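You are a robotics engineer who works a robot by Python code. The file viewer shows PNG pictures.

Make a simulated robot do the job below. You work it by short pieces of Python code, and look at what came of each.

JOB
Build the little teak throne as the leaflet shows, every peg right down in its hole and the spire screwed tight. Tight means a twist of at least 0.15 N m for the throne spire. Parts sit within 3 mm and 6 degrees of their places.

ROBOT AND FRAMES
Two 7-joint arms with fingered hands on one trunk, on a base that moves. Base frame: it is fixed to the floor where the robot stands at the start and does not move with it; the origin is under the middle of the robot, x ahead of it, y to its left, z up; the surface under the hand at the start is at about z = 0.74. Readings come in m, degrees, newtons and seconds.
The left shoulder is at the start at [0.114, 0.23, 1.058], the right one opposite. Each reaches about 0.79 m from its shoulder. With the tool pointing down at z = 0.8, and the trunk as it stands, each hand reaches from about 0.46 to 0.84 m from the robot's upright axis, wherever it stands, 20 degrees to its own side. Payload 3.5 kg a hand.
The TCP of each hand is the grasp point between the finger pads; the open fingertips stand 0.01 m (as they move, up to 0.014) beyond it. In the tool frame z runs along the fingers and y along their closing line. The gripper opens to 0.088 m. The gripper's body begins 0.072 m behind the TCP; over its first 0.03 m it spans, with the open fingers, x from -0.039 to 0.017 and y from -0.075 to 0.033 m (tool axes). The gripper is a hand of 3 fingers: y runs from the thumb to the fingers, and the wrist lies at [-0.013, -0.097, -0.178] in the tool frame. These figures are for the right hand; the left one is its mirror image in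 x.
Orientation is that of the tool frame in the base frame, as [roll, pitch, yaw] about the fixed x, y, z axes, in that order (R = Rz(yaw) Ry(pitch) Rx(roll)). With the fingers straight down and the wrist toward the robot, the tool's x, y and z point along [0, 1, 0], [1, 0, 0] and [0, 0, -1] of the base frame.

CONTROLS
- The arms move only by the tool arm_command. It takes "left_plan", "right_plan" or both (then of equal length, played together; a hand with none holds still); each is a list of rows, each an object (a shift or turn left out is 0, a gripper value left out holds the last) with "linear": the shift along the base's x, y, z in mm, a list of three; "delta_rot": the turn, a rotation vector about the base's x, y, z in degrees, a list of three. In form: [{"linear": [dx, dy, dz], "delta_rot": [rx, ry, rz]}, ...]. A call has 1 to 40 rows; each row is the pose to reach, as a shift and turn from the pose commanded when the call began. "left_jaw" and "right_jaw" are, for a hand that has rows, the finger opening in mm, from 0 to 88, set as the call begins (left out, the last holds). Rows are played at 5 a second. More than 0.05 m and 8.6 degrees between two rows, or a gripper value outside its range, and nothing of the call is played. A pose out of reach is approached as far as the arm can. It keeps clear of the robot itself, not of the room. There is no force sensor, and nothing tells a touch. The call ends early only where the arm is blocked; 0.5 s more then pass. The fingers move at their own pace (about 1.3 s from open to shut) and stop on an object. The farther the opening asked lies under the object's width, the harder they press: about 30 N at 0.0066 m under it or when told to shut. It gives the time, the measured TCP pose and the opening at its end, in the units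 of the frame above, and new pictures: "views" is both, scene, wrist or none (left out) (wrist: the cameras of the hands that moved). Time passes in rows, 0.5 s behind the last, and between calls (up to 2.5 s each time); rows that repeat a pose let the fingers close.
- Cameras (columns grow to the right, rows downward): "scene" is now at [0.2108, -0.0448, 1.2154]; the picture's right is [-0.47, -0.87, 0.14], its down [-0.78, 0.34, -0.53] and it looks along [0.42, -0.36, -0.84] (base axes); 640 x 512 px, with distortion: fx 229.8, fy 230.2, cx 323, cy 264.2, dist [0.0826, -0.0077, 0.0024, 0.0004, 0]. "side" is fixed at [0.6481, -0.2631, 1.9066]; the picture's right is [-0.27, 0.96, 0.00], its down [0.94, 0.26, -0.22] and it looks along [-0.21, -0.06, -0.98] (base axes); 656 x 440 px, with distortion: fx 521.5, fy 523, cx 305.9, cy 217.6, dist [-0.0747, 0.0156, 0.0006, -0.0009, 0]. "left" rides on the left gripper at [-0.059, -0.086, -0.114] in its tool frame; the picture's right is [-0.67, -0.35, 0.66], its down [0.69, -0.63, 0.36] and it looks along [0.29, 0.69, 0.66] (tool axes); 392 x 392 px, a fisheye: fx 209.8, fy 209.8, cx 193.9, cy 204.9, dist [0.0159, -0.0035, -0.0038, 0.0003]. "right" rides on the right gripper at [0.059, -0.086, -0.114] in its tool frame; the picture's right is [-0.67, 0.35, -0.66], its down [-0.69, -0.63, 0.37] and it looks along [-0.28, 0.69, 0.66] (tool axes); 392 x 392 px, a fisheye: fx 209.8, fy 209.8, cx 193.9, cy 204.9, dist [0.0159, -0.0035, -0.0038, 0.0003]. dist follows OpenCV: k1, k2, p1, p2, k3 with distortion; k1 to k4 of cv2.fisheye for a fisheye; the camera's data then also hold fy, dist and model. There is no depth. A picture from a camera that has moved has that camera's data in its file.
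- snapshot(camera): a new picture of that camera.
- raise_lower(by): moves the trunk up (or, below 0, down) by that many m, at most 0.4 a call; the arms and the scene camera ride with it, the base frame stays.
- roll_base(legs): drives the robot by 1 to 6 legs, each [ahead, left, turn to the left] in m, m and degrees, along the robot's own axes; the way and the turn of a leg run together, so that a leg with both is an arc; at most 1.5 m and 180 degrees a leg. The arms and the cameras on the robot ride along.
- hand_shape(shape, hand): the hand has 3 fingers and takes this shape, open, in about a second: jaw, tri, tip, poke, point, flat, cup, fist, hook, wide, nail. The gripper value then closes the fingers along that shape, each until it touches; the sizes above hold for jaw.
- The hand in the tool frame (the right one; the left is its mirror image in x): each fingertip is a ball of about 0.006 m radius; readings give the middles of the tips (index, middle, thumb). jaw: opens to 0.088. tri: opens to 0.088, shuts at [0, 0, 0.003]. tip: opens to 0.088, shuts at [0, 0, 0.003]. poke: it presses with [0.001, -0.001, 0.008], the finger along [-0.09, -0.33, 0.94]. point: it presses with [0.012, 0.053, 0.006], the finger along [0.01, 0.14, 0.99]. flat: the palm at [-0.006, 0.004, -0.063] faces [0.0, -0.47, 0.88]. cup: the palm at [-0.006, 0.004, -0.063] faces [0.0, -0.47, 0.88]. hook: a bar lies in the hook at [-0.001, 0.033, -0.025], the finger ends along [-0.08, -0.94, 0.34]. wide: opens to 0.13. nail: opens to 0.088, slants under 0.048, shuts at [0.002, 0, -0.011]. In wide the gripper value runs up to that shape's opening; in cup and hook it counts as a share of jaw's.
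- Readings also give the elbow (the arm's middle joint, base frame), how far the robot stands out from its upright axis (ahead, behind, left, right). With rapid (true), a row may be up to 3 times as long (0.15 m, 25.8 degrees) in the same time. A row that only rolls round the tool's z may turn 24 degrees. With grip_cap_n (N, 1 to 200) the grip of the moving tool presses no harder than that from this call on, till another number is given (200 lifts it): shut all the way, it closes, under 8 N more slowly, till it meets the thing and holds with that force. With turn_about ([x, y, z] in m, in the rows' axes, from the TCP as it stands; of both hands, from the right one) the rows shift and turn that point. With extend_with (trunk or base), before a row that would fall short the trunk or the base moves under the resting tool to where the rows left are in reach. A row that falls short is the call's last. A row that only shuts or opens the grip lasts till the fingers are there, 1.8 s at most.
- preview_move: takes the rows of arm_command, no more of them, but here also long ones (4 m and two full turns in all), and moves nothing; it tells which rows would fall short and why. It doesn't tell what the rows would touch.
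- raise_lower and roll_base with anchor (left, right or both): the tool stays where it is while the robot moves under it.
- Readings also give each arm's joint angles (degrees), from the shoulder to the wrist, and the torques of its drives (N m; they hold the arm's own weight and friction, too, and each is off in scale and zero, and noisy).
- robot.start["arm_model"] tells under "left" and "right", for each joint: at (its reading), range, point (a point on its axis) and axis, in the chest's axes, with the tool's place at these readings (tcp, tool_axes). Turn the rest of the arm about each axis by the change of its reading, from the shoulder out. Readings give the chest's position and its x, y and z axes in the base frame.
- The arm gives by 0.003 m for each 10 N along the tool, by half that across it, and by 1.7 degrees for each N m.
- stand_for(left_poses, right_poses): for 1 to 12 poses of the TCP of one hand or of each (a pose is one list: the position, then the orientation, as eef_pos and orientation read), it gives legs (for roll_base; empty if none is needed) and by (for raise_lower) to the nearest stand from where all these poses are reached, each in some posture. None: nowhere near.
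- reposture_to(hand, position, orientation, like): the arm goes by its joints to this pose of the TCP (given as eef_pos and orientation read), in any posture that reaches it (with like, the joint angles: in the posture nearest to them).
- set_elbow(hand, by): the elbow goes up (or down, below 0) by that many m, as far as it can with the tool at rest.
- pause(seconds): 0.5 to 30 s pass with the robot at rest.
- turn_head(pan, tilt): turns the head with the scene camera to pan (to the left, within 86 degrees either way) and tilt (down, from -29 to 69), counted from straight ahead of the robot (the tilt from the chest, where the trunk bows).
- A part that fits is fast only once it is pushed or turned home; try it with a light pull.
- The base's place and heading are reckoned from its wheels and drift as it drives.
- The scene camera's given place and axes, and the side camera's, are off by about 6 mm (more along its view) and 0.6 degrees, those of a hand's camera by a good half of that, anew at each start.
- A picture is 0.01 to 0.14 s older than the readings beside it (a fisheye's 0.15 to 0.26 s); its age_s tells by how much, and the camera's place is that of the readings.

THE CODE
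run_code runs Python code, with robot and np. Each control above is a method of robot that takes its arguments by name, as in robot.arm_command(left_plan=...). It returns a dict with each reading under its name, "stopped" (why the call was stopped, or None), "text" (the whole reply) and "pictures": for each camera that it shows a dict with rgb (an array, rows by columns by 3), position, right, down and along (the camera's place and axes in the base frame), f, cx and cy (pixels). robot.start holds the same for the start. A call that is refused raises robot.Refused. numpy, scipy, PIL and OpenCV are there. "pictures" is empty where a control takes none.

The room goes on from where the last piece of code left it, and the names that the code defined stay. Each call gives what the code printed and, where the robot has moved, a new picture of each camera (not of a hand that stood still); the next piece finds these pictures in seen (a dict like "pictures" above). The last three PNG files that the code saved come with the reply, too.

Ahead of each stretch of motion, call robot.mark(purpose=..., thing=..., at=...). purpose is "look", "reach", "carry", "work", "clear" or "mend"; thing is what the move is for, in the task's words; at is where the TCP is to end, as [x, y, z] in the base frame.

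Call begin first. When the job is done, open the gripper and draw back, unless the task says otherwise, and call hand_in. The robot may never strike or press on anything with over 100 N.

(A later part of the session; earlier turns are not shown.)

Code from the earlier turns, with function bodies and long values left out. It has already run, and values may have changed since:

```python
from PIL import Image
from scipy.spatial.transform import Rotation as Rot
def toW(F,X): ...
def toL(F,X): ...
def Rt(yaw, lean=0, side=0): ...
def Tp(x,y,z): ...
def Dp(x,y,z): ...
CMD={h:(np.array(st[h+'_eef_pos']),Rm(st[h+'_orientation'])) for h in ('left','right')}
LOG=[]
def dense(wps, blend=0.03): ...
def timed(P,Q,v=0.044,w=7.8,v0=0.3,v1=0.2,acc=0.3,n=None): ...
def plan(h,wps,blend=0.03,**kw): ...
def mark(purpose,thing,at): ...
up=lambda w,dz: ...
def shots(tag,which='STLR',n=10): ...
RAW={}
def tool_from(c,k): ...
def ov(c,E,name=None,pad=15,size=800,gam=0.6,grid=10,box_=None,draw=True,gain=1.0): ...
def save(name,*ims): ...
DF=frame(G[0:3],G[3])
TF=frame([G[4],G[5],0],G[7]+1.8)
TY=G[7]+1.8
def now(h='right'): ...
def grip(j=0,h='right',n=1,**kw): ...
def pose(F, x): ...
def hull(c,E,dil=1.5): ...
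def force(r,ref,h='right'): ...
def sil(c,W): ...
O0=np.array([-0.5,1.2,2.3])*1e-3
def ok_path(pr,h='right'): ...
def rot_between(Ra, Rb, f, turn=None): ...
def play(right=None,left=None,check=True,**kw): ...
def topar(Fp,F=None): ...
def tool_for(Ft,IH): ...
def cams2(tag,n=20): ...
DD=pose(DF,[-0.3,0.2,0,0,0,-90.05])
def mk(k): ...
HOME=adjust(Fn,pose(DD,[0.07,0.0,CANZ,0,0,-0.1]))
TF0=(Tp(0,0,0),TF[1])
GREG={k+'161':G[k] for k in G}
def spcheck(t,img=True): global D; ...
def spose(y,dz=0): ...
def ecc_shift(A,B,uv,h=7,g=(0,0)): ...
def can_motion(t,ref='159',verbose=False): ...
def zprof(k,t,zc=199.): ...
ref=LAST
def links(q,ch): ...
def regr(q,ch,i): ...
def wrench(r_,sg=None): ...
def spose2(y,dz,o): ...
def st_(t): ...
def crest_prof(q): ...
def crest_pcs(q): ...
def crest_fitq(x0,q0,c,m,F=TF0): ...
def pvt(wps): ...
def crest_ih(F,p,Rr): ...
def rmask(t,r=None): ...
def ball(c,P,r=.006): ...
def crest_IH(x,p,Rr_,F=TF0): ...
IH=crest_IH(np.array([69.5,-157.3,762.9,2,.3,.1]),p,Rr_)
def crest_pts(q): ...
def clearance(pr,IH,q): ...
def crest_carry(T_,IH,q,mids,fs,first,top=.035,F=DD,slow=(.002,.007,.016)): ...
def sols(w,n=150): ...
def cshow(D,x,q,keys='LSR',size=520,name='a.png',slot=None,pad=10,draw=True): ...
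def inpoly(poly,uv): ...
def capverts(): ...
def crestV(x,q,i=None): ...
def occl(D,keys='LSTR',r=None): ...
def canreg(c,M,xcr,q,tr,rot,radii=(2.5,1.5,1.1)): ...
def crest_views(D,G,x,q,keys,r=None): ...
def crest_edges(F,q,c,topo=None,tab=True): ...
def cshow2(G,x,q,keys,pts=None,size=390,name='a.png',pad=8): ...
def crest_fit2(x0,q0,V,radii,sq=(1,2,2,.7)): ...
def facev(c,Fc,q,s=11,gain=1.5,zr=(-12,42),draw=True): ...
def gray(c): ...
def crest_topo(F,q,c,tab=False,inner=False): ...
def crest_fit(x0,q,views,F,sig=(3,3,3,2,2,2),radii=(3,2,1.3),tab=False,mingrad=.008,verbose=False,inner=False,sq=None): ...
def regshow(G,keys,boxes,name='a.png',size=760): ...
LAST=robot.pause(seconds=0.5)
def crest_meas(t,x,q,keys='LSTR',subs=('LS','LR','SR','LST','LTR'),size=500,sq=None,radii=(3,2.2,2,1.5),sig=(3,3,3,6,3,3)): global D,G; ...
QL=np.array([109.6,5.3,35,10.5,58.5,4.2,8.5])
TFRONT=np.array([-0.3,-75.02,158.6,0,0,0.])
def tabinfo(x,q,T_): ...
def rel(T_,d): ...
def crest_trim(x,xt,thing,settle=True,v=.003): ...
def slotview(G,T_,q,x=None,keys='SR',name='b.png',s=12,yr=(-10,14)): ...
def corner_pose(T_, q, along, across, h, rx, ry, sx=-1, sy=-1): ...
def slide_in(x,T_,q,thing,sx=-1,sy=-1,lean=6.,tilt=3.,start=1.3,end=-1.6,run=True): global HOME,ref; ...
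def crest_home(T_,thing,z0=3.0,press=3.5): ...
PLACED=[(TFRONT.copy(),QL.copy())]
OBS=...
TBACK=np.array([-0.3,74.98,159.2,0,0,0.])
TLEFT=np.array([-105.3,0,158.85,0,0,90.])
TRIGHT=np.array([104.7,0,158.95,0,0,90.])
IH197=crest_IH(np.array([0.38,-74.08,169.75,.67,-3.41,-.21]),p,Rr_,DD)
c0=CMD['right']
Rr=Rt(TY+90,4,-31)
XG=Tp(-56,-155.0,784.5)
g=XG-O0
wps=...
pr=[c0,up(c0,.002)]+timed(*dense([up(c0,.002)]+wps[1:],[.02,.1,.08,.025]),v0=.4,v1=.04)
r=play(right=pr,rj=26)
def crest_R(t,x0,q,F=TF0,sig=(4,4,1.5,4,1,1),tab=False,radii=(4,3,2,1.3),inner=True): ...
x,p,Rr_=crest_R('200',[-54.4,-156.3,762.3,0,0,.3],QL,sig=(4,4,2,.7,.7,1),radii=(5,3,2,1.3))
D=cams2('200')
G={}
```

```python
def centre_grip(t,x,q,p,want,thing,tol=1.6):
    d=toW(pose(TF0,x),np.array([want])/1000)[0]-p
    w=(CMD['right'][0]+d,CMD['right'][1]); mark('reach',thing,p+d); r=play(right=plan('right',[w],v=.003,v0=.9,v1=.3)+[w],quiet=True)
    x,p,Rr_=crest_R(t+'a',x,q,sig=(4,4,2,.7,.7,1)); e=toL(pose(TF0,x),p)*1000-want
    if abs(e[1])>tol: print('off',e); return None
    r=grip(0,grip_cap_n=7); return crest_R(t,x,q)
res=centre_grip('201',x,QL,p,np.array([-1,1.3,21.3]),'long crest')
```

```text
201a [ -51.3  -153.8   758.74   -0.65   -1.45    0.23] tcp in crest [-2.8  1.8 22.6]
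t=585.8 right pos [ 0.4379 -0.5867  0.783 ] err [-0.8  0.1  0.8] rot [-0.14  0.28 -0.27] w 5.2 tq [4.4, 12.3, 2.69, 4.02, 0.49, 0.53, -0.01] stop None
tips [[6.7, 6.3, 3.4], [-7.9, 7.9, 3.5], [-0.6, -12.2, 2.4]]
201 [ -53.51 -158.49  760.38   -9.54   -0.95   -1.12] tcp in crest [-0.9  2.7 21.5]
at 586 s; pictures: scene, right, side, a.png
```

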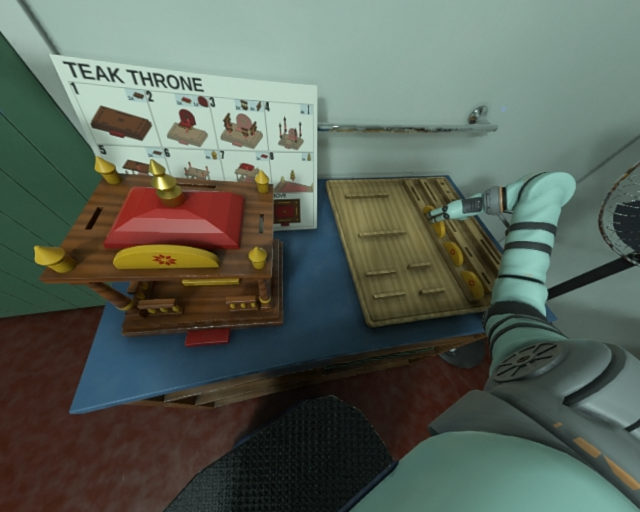

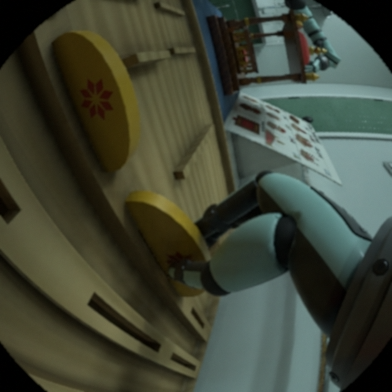

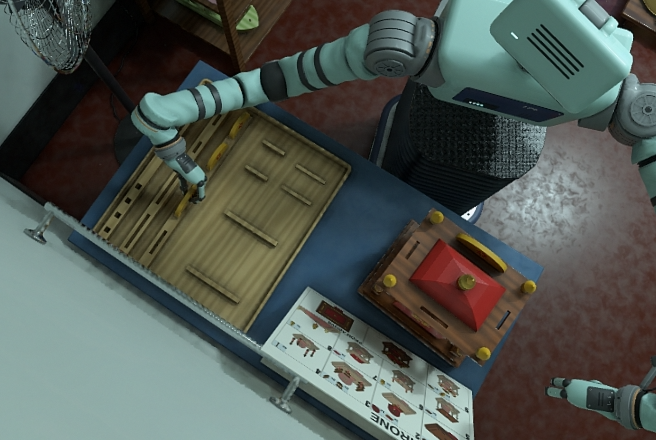

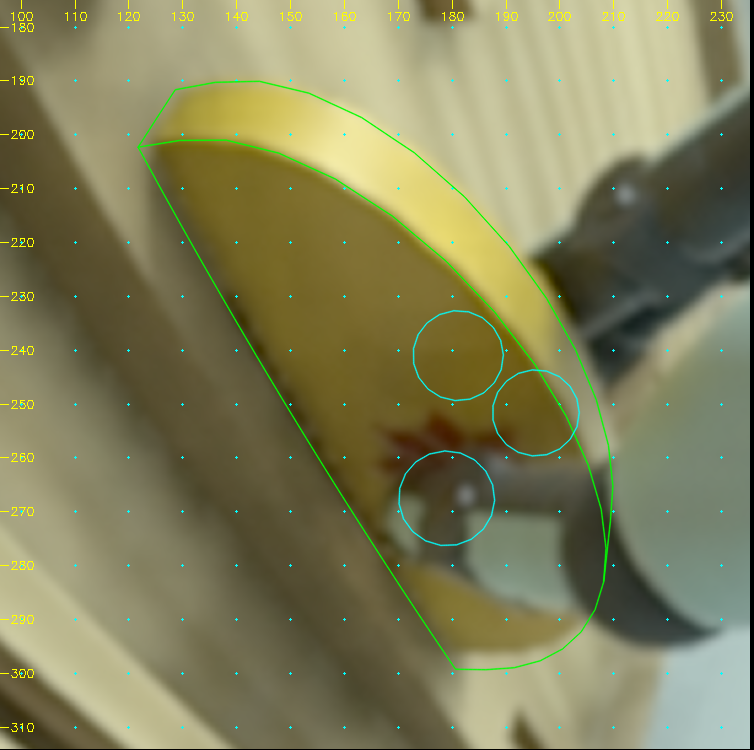

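```python
x,p,Rr_=res; IHn=crest_IH(x,p,Rr_); IH=((IHn[0]+IH197[0])/2,rot_between(IHn[1],IH197[1],.6)); print((IHn[0]*1000).round(1),(IH[0]*1000).round(1))
pr,tg=crest_carry(TBACK+[0,0,16,0,-2,0],IH,QL,[(.47,-.46,.92),(.51,-.22,1.03)],(.2,.8),np.array([0,0,.055]),top=.045)
pr+=[pr[-1]]*2; print(len(pr),ok_path(pr+[up(tg,-.022)]))
for w_,cl in zip(pr,clearance(pr,IH,QL)): print((toL(DF,w_[0])*1000).round(0),cl)
```

```text
[ 9.4 -7.6 18. ] [ 9.1 -5.4 18.8]
25 (True, 'every row is in reach')
[ 169. -554.    4.] (421, 183, 999)
[ 169. -554.    9.] (420, 179, 999)
[ 169. -554.   18.] (418, 173, 999)
[ 169. -554.   37.] (414, 160, 999)
[ 167. -540.   65.] (394, 145, 999)
[ 162. -505.   88.] (354, 136, 999)
[ 156. -468.  111.] (313, 131, 999)
[ 149. -432.  133.] (273, 131, 999)
[ 141. -395.  152.] (235, 137, 999)
[ 133. -360.  169.] (201, 145, 999)
[ 126. -328.  185.] (172, 156, 999)
[ 118. -296.  199.] (139, 168, 999)
[ 110. -264.  214.] (104, 182, 999)
[ 103. -228.  228.] (68, 197, 999)
[  96. -188.  238.] (35, 210, 115)
[  90. -146.  244.] (23, 999, 57)
[  86. -103.  245.] (32, 999, 57)
[ 83. -60. 243.] (23, 999, 55)
[ 80. -25. 241.] (34, 999, 53)
[ 79.  -1. 231.] (33, 999, 43)
[ 78.   2. 211.] (28, 999, 24)
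[ 78.   2. 199.] (25, 999, 12)
[ 78.   2. 194.] (24, 999, 7)
[ 78.   2. 194.] (24, 999, 7)
[ 78.   2. 194.] (24, 999, 7)
at 586 s; pictures: scene, side
```

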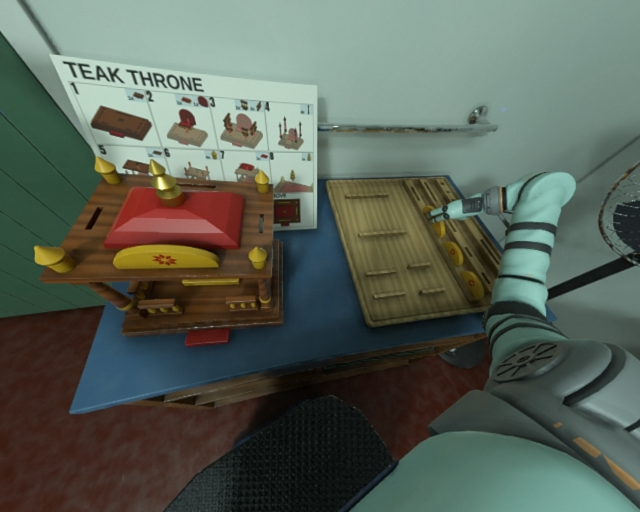

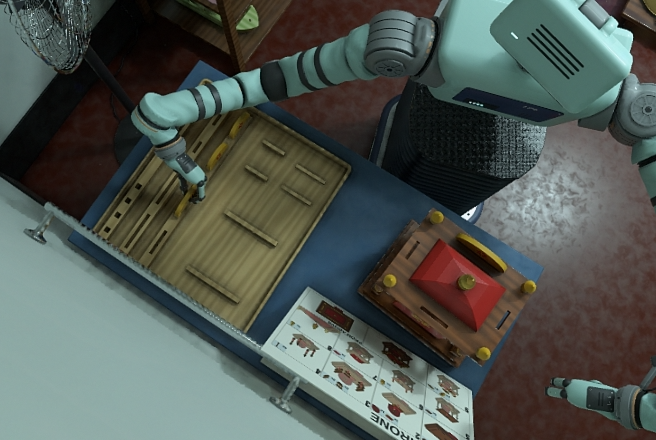

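```python
pr,tg=crest_carry(TBACK+[0,0,16,0,-2,0],IH,QL,[(.48,-.46,.95),(.52,-.22,1.045)],(.2,.8),np.array([0,0,.08]),top=.06)
pr+=[pr[-1]]*2; print(len(pr),ok_path(pr+[up(tg,-.022)]),min(c_[0] for c_ in clearance(pr,IH,QL)))
mark('carry','long crest',tg[0]); r=play(right=pr); print(r['right_joint angles'],r['right_elbow'],r['right_fingertips'])
def crest_guess(IH):
    p,Rr_=now(); return topar((p+Rr_@IH[0],Rr_@IH[1]),DD)
x0=crest_guess(IH); print(x0.round(2))
x=crest_meas('202',x0,QL,radii=(5,4,3,2.2,2,1.5)); tabinfo(x,QL,TBACK)
```

```text
26 (True, 'every row is in reach') 24
t=592.1 right pos [ 0.5703 -0.0418  0.9748] err [-0.9 -2.2  0.1] rot [ 0.12 -0.03  0.26] w 2.9 tq [13.62, 5.84, 4.58, -3.21, -0.46, -0.38, -0.04] stop None
[135.0, 25.5, -100.4, 80.2, 132.9, -136.2, 137.1] [0.3831, -0.1852, 1.189] [[0.0067, 0.0063, 0.0034], [-0.0069, 0.0064, 0.0028], [-0.0004, -0.011, 0.0037]]
[  2.35  75.91 172.09   0.08  -1.87   0.29]
L 14 [-0.23  0.08 -0.29 -0.14 -0.15 -0.2 ] 0.07
S 10 [-0.59  0.68  0.14 -0.05 -0.05  0.05] 0.11
 reg L [-0.16  0.03  0.13  0.02 -0.    0.08]
 reg S [-0.23 -0.89 -0.52 -0.   -0.06  0.16]
 reg T [ 0.28 -0.17  0.8   0.01 -0.01  0.02]
 reg R [-2.14  1.96 -0.6  -0.47 -0.45  0.12]
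fit [ -0.37  74.7  175.2   -0.6    1.06   4.1 ] 
 sd [0.19 0.16 0.13 0.38 0.24 0.22] [(25, 0.3), (54, 0.25), (27, 0.15), (106, 0.32)]
  LS [ -1.95  75.51 174.33  -1.82   2.09   5.51]
  LR [  0.02  73.15 176.83   0.76  -1.06   1.87]
  SR [  0.21  72.71 177.1    0.6   -0.89   1.61]
  LST [ -1.02  74.88 175.03  -0.53   0.9    3.83]
  LTR [ -0.2   74.84 175.13  -0.55   0.83   3.96]
tab corners rel. slot ends (along, across, height): -x [-0.14 -2.46  8.06]  +x [-0.3   1.72  6.95] tilt [-0.6   1.06  4.1 ]
at 592 s; pictures: scene, right, side, a.png
```

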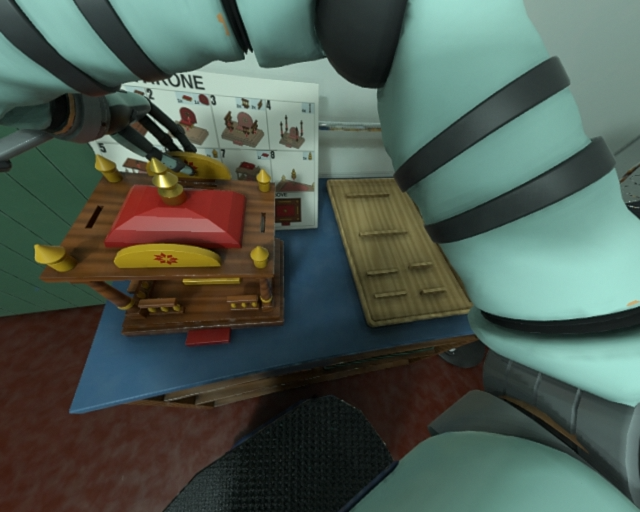

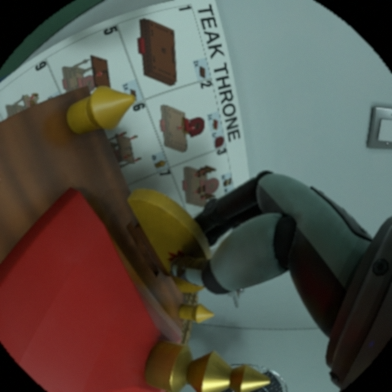

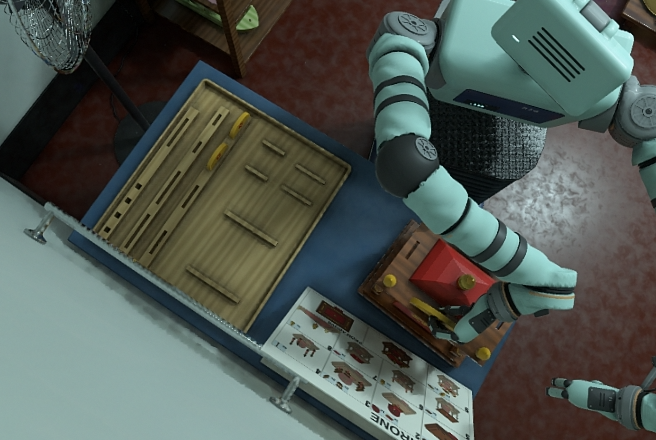

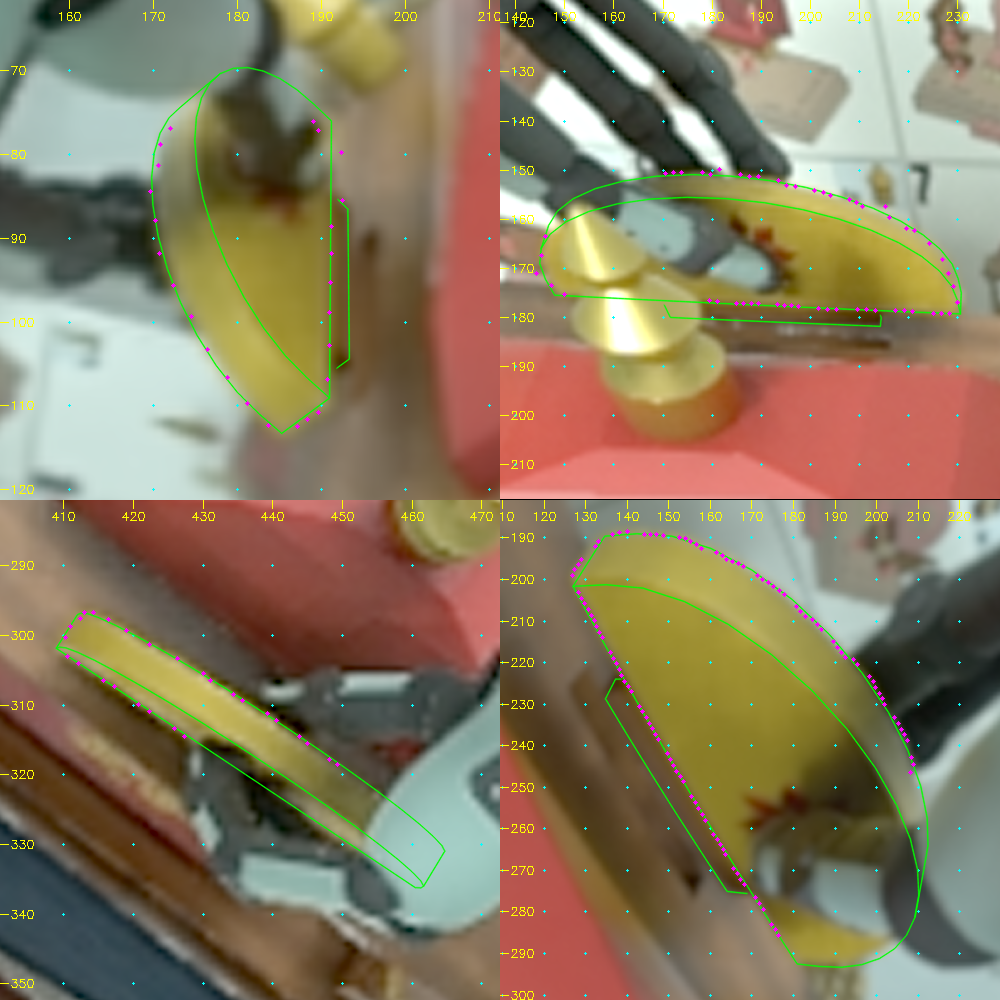

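```python
def to_entry(x,T_,q,thing,h=2.0,sx=-1,sy=-1,lean=6,tilt=3,start=1.3):
    xt=topar(corner_pose(T_,q,-sx*1.4,-sy*start,h,-sy*lean,sx*tilt,sx,sy),DD); crest_trim(x,xt,thing); return xt
def cornerinfo(x,q,T_,sx=-1,sy=-1):
    Fc=pose(DD,x); Ft=pose(DD,T_); out=[]
    for s in (sx,-sx):
        P=np.array([s*q[4]/2,sy*q[5]/2,-q[6]]); out.append(toL(Ft,toW(Fc,P[None]/1000))[0]*1000-[P[0],P[1],0])
    print('lead corner (along,across,h)',out[0].round(2),'far corner',out[1].round(2),'rot',topar(Fc,Ft)[3:].round(2)); return out
xt=to_entry(x,TBACK,QL,'long crest')
x=crest_meas('203',xt,QL); cornerinfo(x,QL,TBACK); slotview(G,TBACK,QL,x,s=10,yr=(-10,18))
```

```text
t=594.0 right pos [ 0.5699 -0.0404  0.9707] err [-0.  -1.5 -0.4] rot [ 0.16 -0.15 -0.09] w 3.0 tq [13.85, 7.06, 3.85, -3.26, -0.57, -0.37, -0.02] stop None
L 14 [-0.41 -0.08 -0.54 -0.14 -0.2  -0.16] 0.07
S 9 [-0.64  0.39  0.22 -0.03 -0.05  0.07] 0.13
 reg L [-0.25 -0.08 -0.16 -0.01 -0.01  0.08]
 reg S [ 0.17 -1.01 -0.89  0.03 -0.05  0.16]
 reg T [ 0.22 -0.16  0.61  0.01 -0.01  0.02]
 reg R [-1.74  0.93  1.3   0.06  0.03  0.24]
fit [ -0.53  76.13 170.55   5.66  -1.95   0.1 ] 
 sd [0.25 0.19 0.13 0.4  0.27 0.26] [(19, 0.18), (49, 0.29), (28, 0.17), (101, 0.22)]
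  LS [ -2.01  75.62 170.64   5.88  -2.41  -0.19]
  LR [ -0.46  74.06 172.53   5.78  -4.63  -1.95]
  SR [ -1.04  72.78 173.44   7.23  -4.77  -2.55]
  LST [ -1.3   76.49 169.94   5.99  -2.55  -0.46]
  LTR [ -0.56  75.93 171.08   4.74  -2.77   0.29]
lead corner (along,across,h) [0.08 2.   1.7 ] far corner [0.05 2.   3.69] rot [ 5.66 -1.95  0.1 ]
at 594 s; pictures: scene, right, side, a.png, b.png
```

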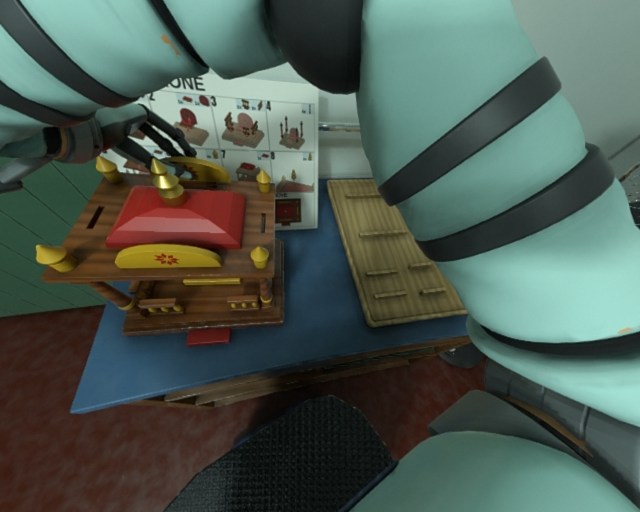

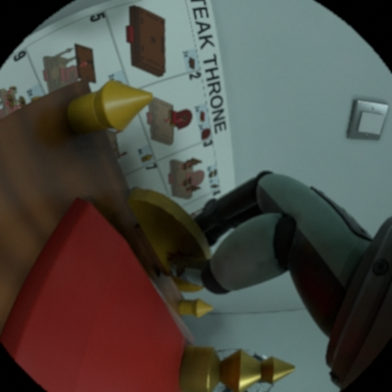

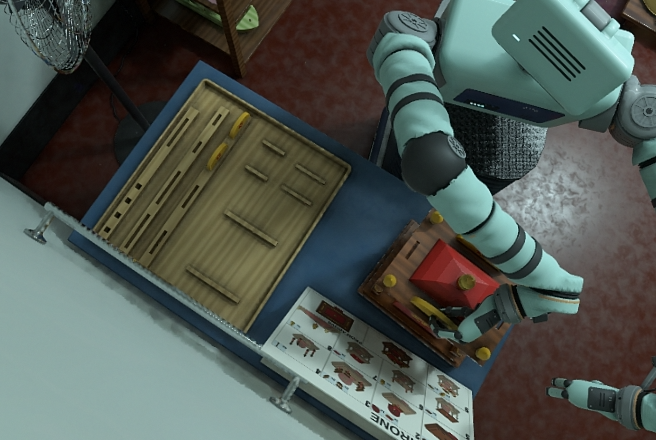

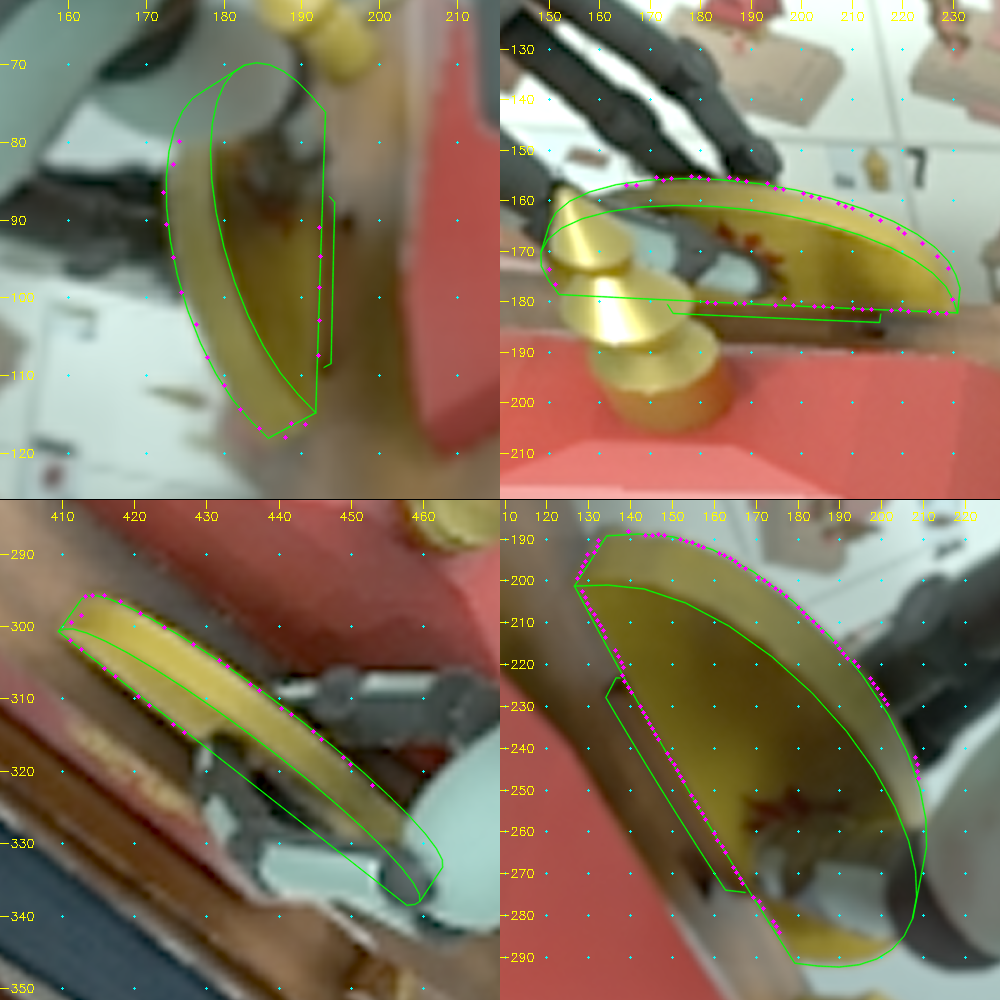

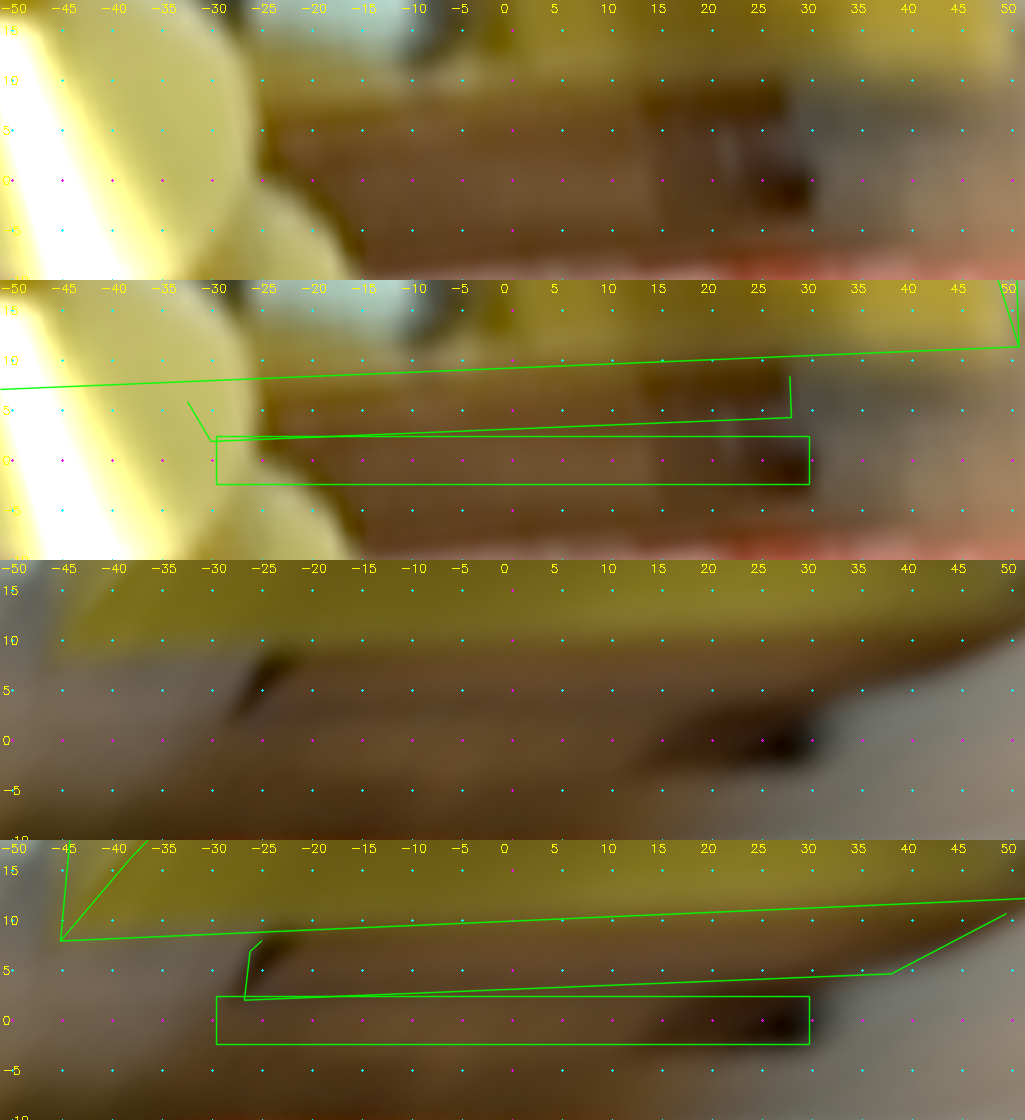

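```python
def slide2(x,T_,q,thing,sx=-1,sy=-1,lean=6.,tilt=3.,start=1.3,end=-1.6):
    global HOME,ref
    pr=slide_in(x,T_,q,thing,sx,sy,lean,tilt,start,end,run=False)[1:]
    ok,t=ok_path(pr+[HOME,up(HOME,-.004)]); assert ok,t
    mark('carry',thing,HOME[0]); r=play(right=pr); print('wrench',wrench(r)[0],'vs hover',force(r,ref)); return topar(corner_pose(T_,q,sx*.4,0,-5.6,0,sx*tilt*.6,sx,sy),DD)
x=np.array([-0.9,76.1,170.4,5.7,-2.3,-0.1])
xe=slide2(x,TBACK,QL,'long crest',start=1.5)
x=crest_meas('204',xe,QL,subs=('LST',),radii=(4,3,2.2,2,1.5)); tabinfo(x,QL,TBACK); print(can_motion('204'))
```

```text
t=596.1 right pos [ 0.57   -0.0407  0.9625] err [-0.7 -1.4 -1. ] rot [-0.21 -0.03 -0.16] w 3.0 tq [13.81, 6.82, 3.82, -3.08, -0.59, -0.35, -0.01] stop None
wrench [-0.26 -0.76 -0.05  0.19 -0.06  0.18] vs hover [-0.31  0.11 -0.44 -0.05 -0.09  0.06]
L 12 [-0.45  0.39 -0.39 -0.25 -0.16 -0.17] 0.08
S 9 [-0.69  0.43  0.2  -0.03 -0.06  0.07] 0.13
 reg L [-0.11 -0.34  0.09  0.01  0.    0.07]
 reg S [ 0.23 -1.1  -0.67  0.07 -0.01  0.12]
 reg T [ 0.21 -0.18  0.59  0.01 -0.01  0.02]
 reg R [-1.62  0.45 -0.69 -0.04 -0.11  0.33]
fit [ -1.3   75.23 162.39   0.69  -2.89  -0.13] 
 sd [0.22 0.16 0.13 0.37 0.27 0.26] [(18, 0.49), (47, 0.23), (28, 0.13), (107, 0.27)]
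  LST [ -1.    75.23 162.99   0.56  -1.62   0.  ]
tab corners rel. slot ends (along, across, height): -x [-0.53  0.43 -6.77]  +x [-0.61  0.28 -3.83] tilt [ 0.69 -2.89 -0.13]
(array([-0.37,  0.06, -0.15, -0.19]), 6, np.float64(0.04))
at 596 s; pictures: scene, right, side, a.png
```

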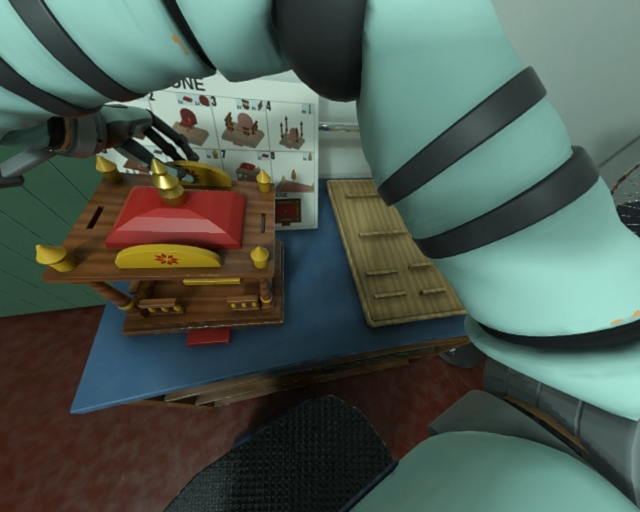

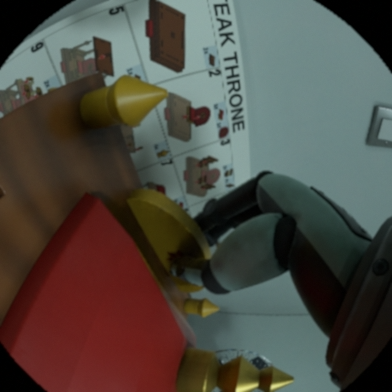

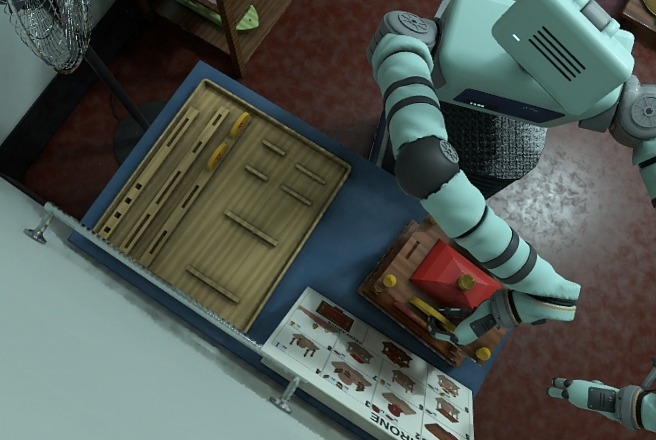

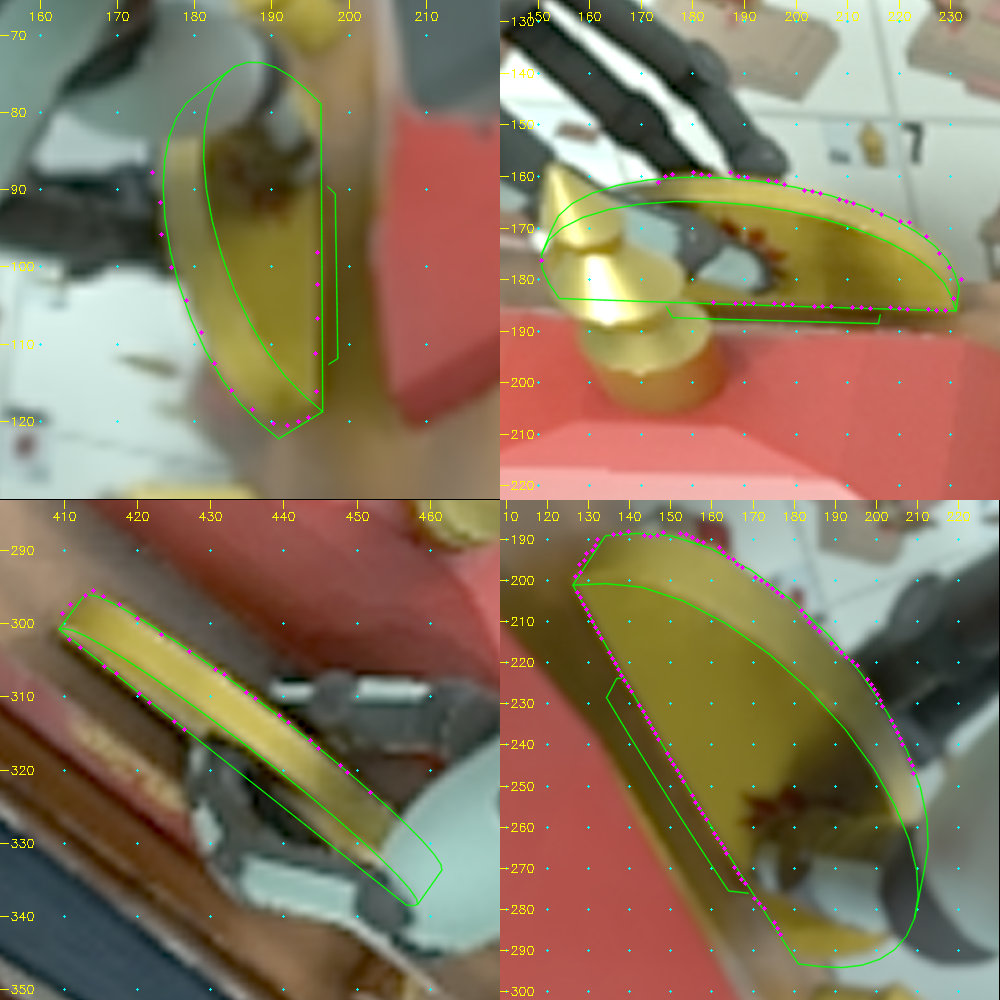

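```python
import inspect
r=crest_home(TBACK,'long crest')
x=crest_meas('205',np.array(TBACK,float),QL); print(x.round(2)); tabinfo(x,QL,TBACK)
```

```text
t=597.1 right pos [ 0.5709 -0.0391  0.9595] err [0.7 1.4 3.3] rot [0.02 0.12 0.01] w 2.9 tq [11.51, 4.66, 3.55, -2.44, 0.17, 0.48, 0.06] stop None
wrench [-0.2   1.21 -5.44  0.04  0.04 -0.03]
L 12 [-0.27  0.59 -0.12 -0.24 -0.13 -0.19] 0.07
S 9 [-0.58  0.39  0.23 -0.03 -0.04  0.07] 0.14
 reg L [-0.22 -0.46  0.11  0.03 -0.02  0.07]
 reg S [ 0.19 -1.08 -0.74  0.04 -0.03  0.13]
 reg T [ 0.18 -0.25  0.54  0.01 -0.01  0.01]
 reg R [-1.7   1.2   2.86  0.38 -0.29  0.09]
fit [ -0.65  74.13 160.17  -1.61   0.8    0.72] 
 sd [0.24 0.17 0.14 0.42 0.29 0.27] [(18, 0.32), (48, 0.31), (28, 0.25), (101, 0.27)]
  LS [ -0.48  74.23 159.35  -3.29   2.64   0.37]
  LR [  0.11  72.82 161.24  -1.59  -1.24  -1.75]
  SR [  0.08  72.53 161.69  -0.21  -1.81  -2.22]
  LST [ -0.33  74.89 159.76  -0.18   0.83   0.21]
  LTR [ -0.65  74.11 160.16  -1.74   0.81   0.7 ]
[ -0.65  74.13 160.17  -1.61   0.8    0.72]
tab corners rel. slot ends (along, across, height): -x [-0.46 -1.45 -7.11]  +x [-0.47 -0.73 -7.94] tilt [-1.61  0.8   0.72]
at 597 s; pictures: scene, right, side, a.png
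```

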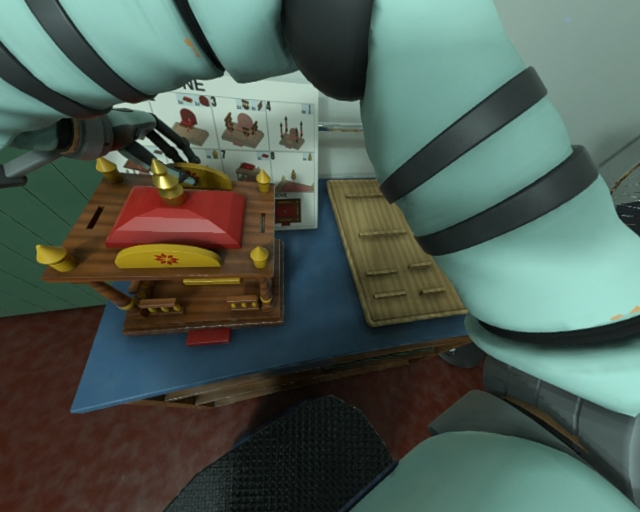

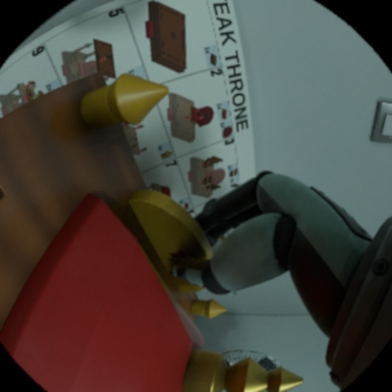

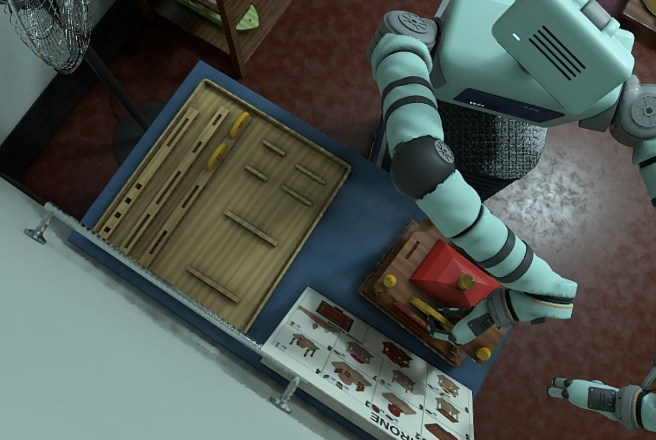

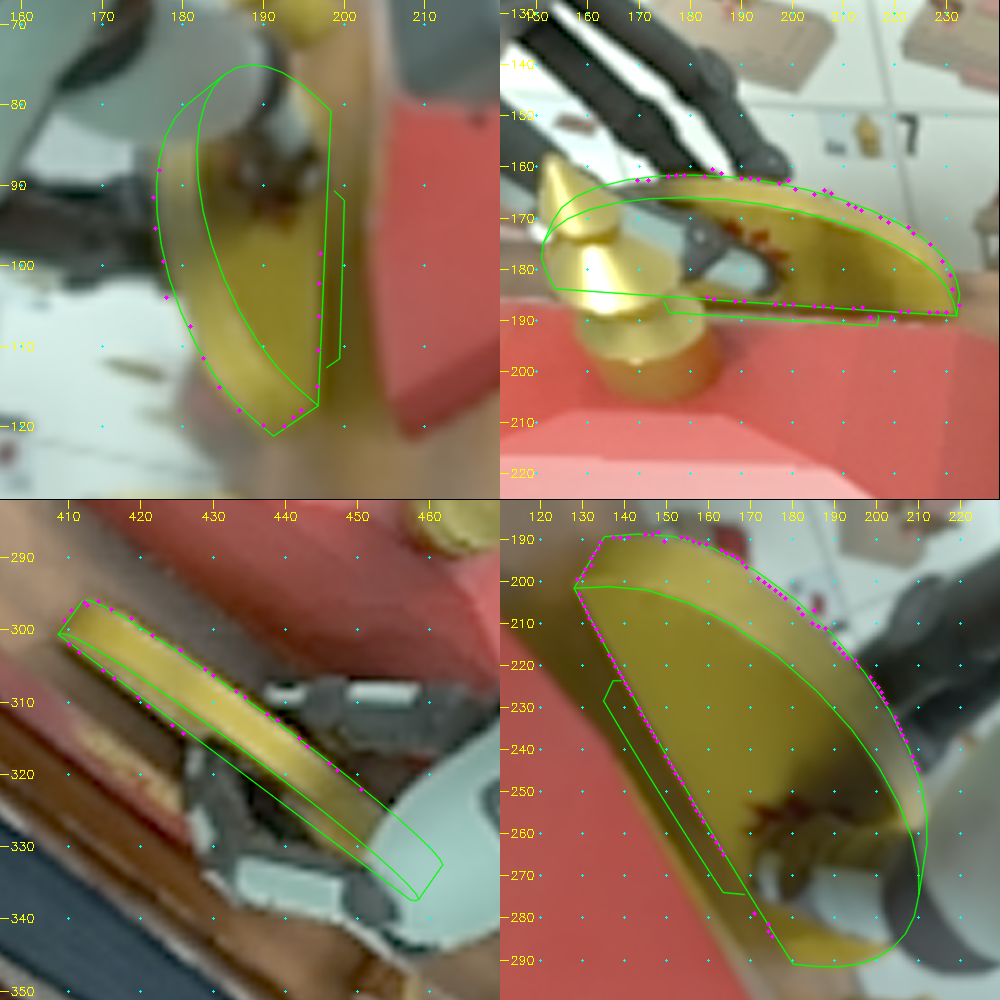

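```python
Fb=pose(DD,np.array(TBACK,float))
ims=[facev(G[k],Fb,QL,s=8,gain=2.2,zr=(-15,40),draw=False) for k in 'RS']
Image.fromarray(np.vstack(ims)).save('a.png')
for k in 'RSL': print(k,(toL(Fb,G[k].p)*1000).round(0))
print(GREG.keys())
```

```text
R [-115.  -78.   69.]
S [ 137. -326.  277.]
L [-288. -134.  142.]
dict_keys(['L161', 'S161', 'R161', 'L162', 'S162', 'R162', 'L163', 'S163', 'R163', 'L164', 'S164', 'R164', 'L165', 'S165', 'R165', 'L166', 'S166', 'R166', 'L167', 'S167', 'R167', 'L168', 'S168', 'L169', 'S169', 'L170', 'S170', 'L171', 'S171', 'L172', 'S172', 'L173', 'S173', 'L174', 'S174', 'L175', 'S175', 'L176', 'S176', 'L177', 'S177', 'L178', 'S178', 'L179', 'S179', 'L180', 'S180', 'L181', 'S181', 'L182', 'S182', 'L183', 'S183', 'L184', 'S184', 'L185', 'S185', 'L188', 'S188', 'L195', 'S195', 'T195', 'R195', 'L196', 'S196', 'T196', 'R196', 'L197', 'S197', 'T197', 'R197', 'L198', 'S198', 'T198', 'R198', 'L199', 'S199', 'T199', 'R199', 'L202', 'S202', 'T202', 'R202', 'L203', 'S203', 'T203', 'R203', 'L204', 'S204', 'T204', 'R204', 'L205', 'S205', 'T205', 'R205'])
at 597 s; pictures: a.png
```

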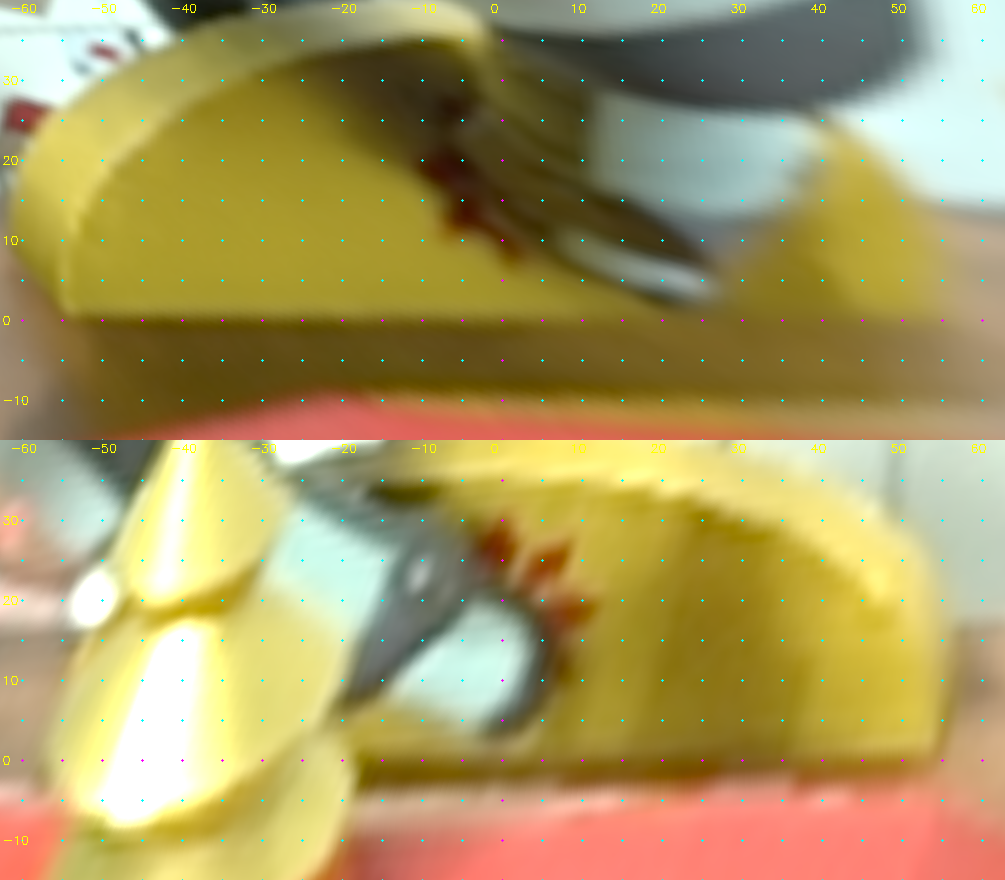

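```python
for ks in ['L','S','R','LS','LSR','LSTR']:
    y=crest_fit(np.array(TBACK,float),QL,crest_views(D,G,np.array(TBACK,float),QL,ks),DD,sig=(.4,.25,3,1.,.5,.3),radii=(2.5,2,1.5)); print(ks,y.round(2))
print(TBACK,TFRONT)
print(OBS[-8:])
```

```text
L [ -0.25  74.95 160.1   -0.23  -0.11   0.1 ]
S [ -0.34  74.97 159.67  -0.34   0.02  -0.03]
R [ -0.1   74.49 159.98  -0.88   0.13   0.1 ]
LS [ -0.3   74.93 159.76  -0.37   0.02   0.05]
LSR [ -0.1   74.51 159.96  -0.99   0.11   0.09]
LSTR [ -0.13  74.66 159.87  -0.77   0.21   0.22]
[ -0.3   74.98 159.2    0.     0.     0.  ] [ -0.3  -75.02 158.6    0.     0.     0.  ]
[(array([ 0.4984, -0.0106,  1.0315]), 0.004), (array([0.4293, 0.0186, 0.9665]), 0.009), (array([0.4371, 0.037 , 0.9645]), 0.009), (array([0.4215, 0.0002, 0.9645]), 0.009), (array([0.4441, 0.0536, 0.9565]), 0.009), (array([ 0.4145, -0.0164,  0.9565]), 0.009), (array([0.4488, 0.0646, 0.9475]), 0.007), (array([ 0.4098, -0.0275,  0.9475]), 0.007)]
at 597 s; pictures: none, as the robot has not moved
```

```python
print(IH197, topar((IH197[0],IH197[1]),(np.zeros(3),np.eye(3))))
```

```text
(array([ 0.0088, -0.0032,  0.0197]), array([[-0.8705,  0.0167, -0.4919],
       [-0.0101,  0.9986,  0.0517],
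       [ 0.4921,  0.0499, -0.8691]])) [   8.8192   -3.1608   19.6753   -0.2669 -150.4608   -4.0882]
at 597 s; pictures: none, as the robot has not moved
```

```python
PLACED.append((np.array(TBACK,float),QL))
for xx,zz,rr in ((0,26,9),(20,24,9),(-20,24,9),(38,16,9),(-38,16,9),(50,7,7),(-50,7,7)):
    OBS.append((toW(pose(DD,np.array(TBACK,float)),np.array([[xx,0,zz]])/1000)[0],rr/1000))
XA=np.array([-165.5,-156.5,762.3,0,0,90.]); XB=np.array([-254.5,-157,762.3,0,0,90.])
print(TF0, pose(TF0,XA), pose(TF0,XB)[0])
print(pose(DD,np.array(TLEFT,float)),pose(DD,np.array(TRIGHT,float))[0])
print(CMD['right'][0], LAST['right_joint angles'])
print([ (k) for k in LOG[-14:]] if isinstance(LOG,list) and len(str(LOG[-1]))<300 else (type(LOG),len(LOG),str(LOG[-1])[:300]))
```

```text
(array([ 0.5368, -0.4593,  0.    ]), array([[ 0.9534,  0.3017,  0.    ],
       [-0.3017,  0.9534, -0.    ],
       [-0.    ,  0.    ,  1.    ]])) (array([ 0.3318, -0.5586,  0.7623]), array([[ 0.3017, -0.9534,  0.    ],
       [ 0.9534,  0.3017,  0.    ],
       [ 0.    ,  0.    ,  1.    ]])) [ 0.2468 -0.5322  0.7623]
(array([0.5393, 0.0866, 0.9393]), array([[ 0.9207,  0.3903,  0.    ],
       [-0.3903,  0.9207,  0.    ],
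       [ 0.    ,  0.    ,  1.    ]])) [ 0.4573 -0.1067  0.9394]
[ 0.5702 -0.0405  0.9562] [136.0, 21.1, -106.5, 75.7, 135.9, -134.0, 137.6]
(<class 'list'>, 240, '({\'stopped\': None, \'text\': "time: 597.1\\nleft_eef_pos: [0.6285, 0.2004, 0.9712]\\nleft_orientation: [179.7, 0.0, 7.4]\\nleft_gripper_width: 0.0102\\nleft_shape: jaw\\nleft_fingertips: [[-0.0052, 0.0102, 0.0045], [0.0089, 0.0112, 0.0033], [0.0005, -0.0119, 0.0015]]\\nleft_joint angles: [90.8, 55.7, -39.3,')
at 597 s; pictures: none, as the robot has not moved
```

```python
XA=np.array([-165.5,-156.5,762.3,0,0,0.]); XB=np.array([-254.5,-157,762.3,0,0,0.])
TL=np.array(TLEFT,float); TR=np.array(TRIGHT,float)
def tool_at(F,x,side,lean=0,want=(-1,1.3,17)):
    Fc=pose(F,x); yaw=np.degrees(np.arctan2(Fc[1][1,1],Fc[1][0,1])); return (toW(Fc,np.array([want])/1000)[0]-O0,Rt(yaw,lean,side))
c0=CMD['right']
for side in (-30,-15,0,15,30):
  for lean in (0,12):
    A=tool_at(TF0,XA,side,lean); B=tool_at(TF0,XB,side,lean); Lf=tool_at(DD,TL,side,lean); Rg=tool_at(DD,TR,side,lean)
    m1=(np.array([0.50,-0.20,1.04]),rot_between(c0[1],A[1],.4)); 
    ch_=[up(c0,.07),m1,up(A,.07),A,up(A,.07),(np.array([.44,-.2,1.03]),A[1]),up(Lf,.09),Lf,up(Lf,.09),(np.array([.44,-.2,1.03]),A[1]),up(B,.07),B,up(B,.07),up(Rg,.05),Rg]
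    print(side,lean,pvt(ch_))
```

```text
-30 0 right hand would fall short: row 14, 15 (row 14: joint 1, 4 at its end (1 is at the shoulder); short by 0.285 m and 3.0 degrees; a
-30 12 right hand would fall short: row 3, 7, 8, 9, 10, 14, 15 (row 3: joint 4 at its end (1 is at the shoulder); short by 0.352 m and 47
-15 0 every row is in reach
-15 12 every row is in reach
0 0 every row is in reach
0 12 right hand would fall short: row 3, 4, 5, 6, 11, 12, 13, 14 (row 3: joint 2, 5 at its end (1 is at the shoulder); short by 0.016 m
15 0 right hand would fall short: row 3, 4, 5, 6, 7, 11, 12, 13, 14 (row 3: joint 1, 3, 5 at its end (1 is at the shoulder); short by 0
15 12 right hand would fall short: row 3, 4, 5, 6, 7, 11, 12, 13, 14 (row 3: joint 1, 5 at its end (1 is at the shoulder); short by 0.07
30 0 right hand would fall short: row 3, 4, 5, 6, 7, 8, 10, 11, 12, 13, 14 (row 3: joint 3, 5 at its end (1 is at the shoulder); short 
30 12 right hand would fall short: row 3, 4, 5, 6, 7, 8, 9, 10, 11, 12, 13, 14, 15 (row 3: joint 1, 3, 5 at its end (1 is at the shoulde
at 597 s; pictures: scene, side
```

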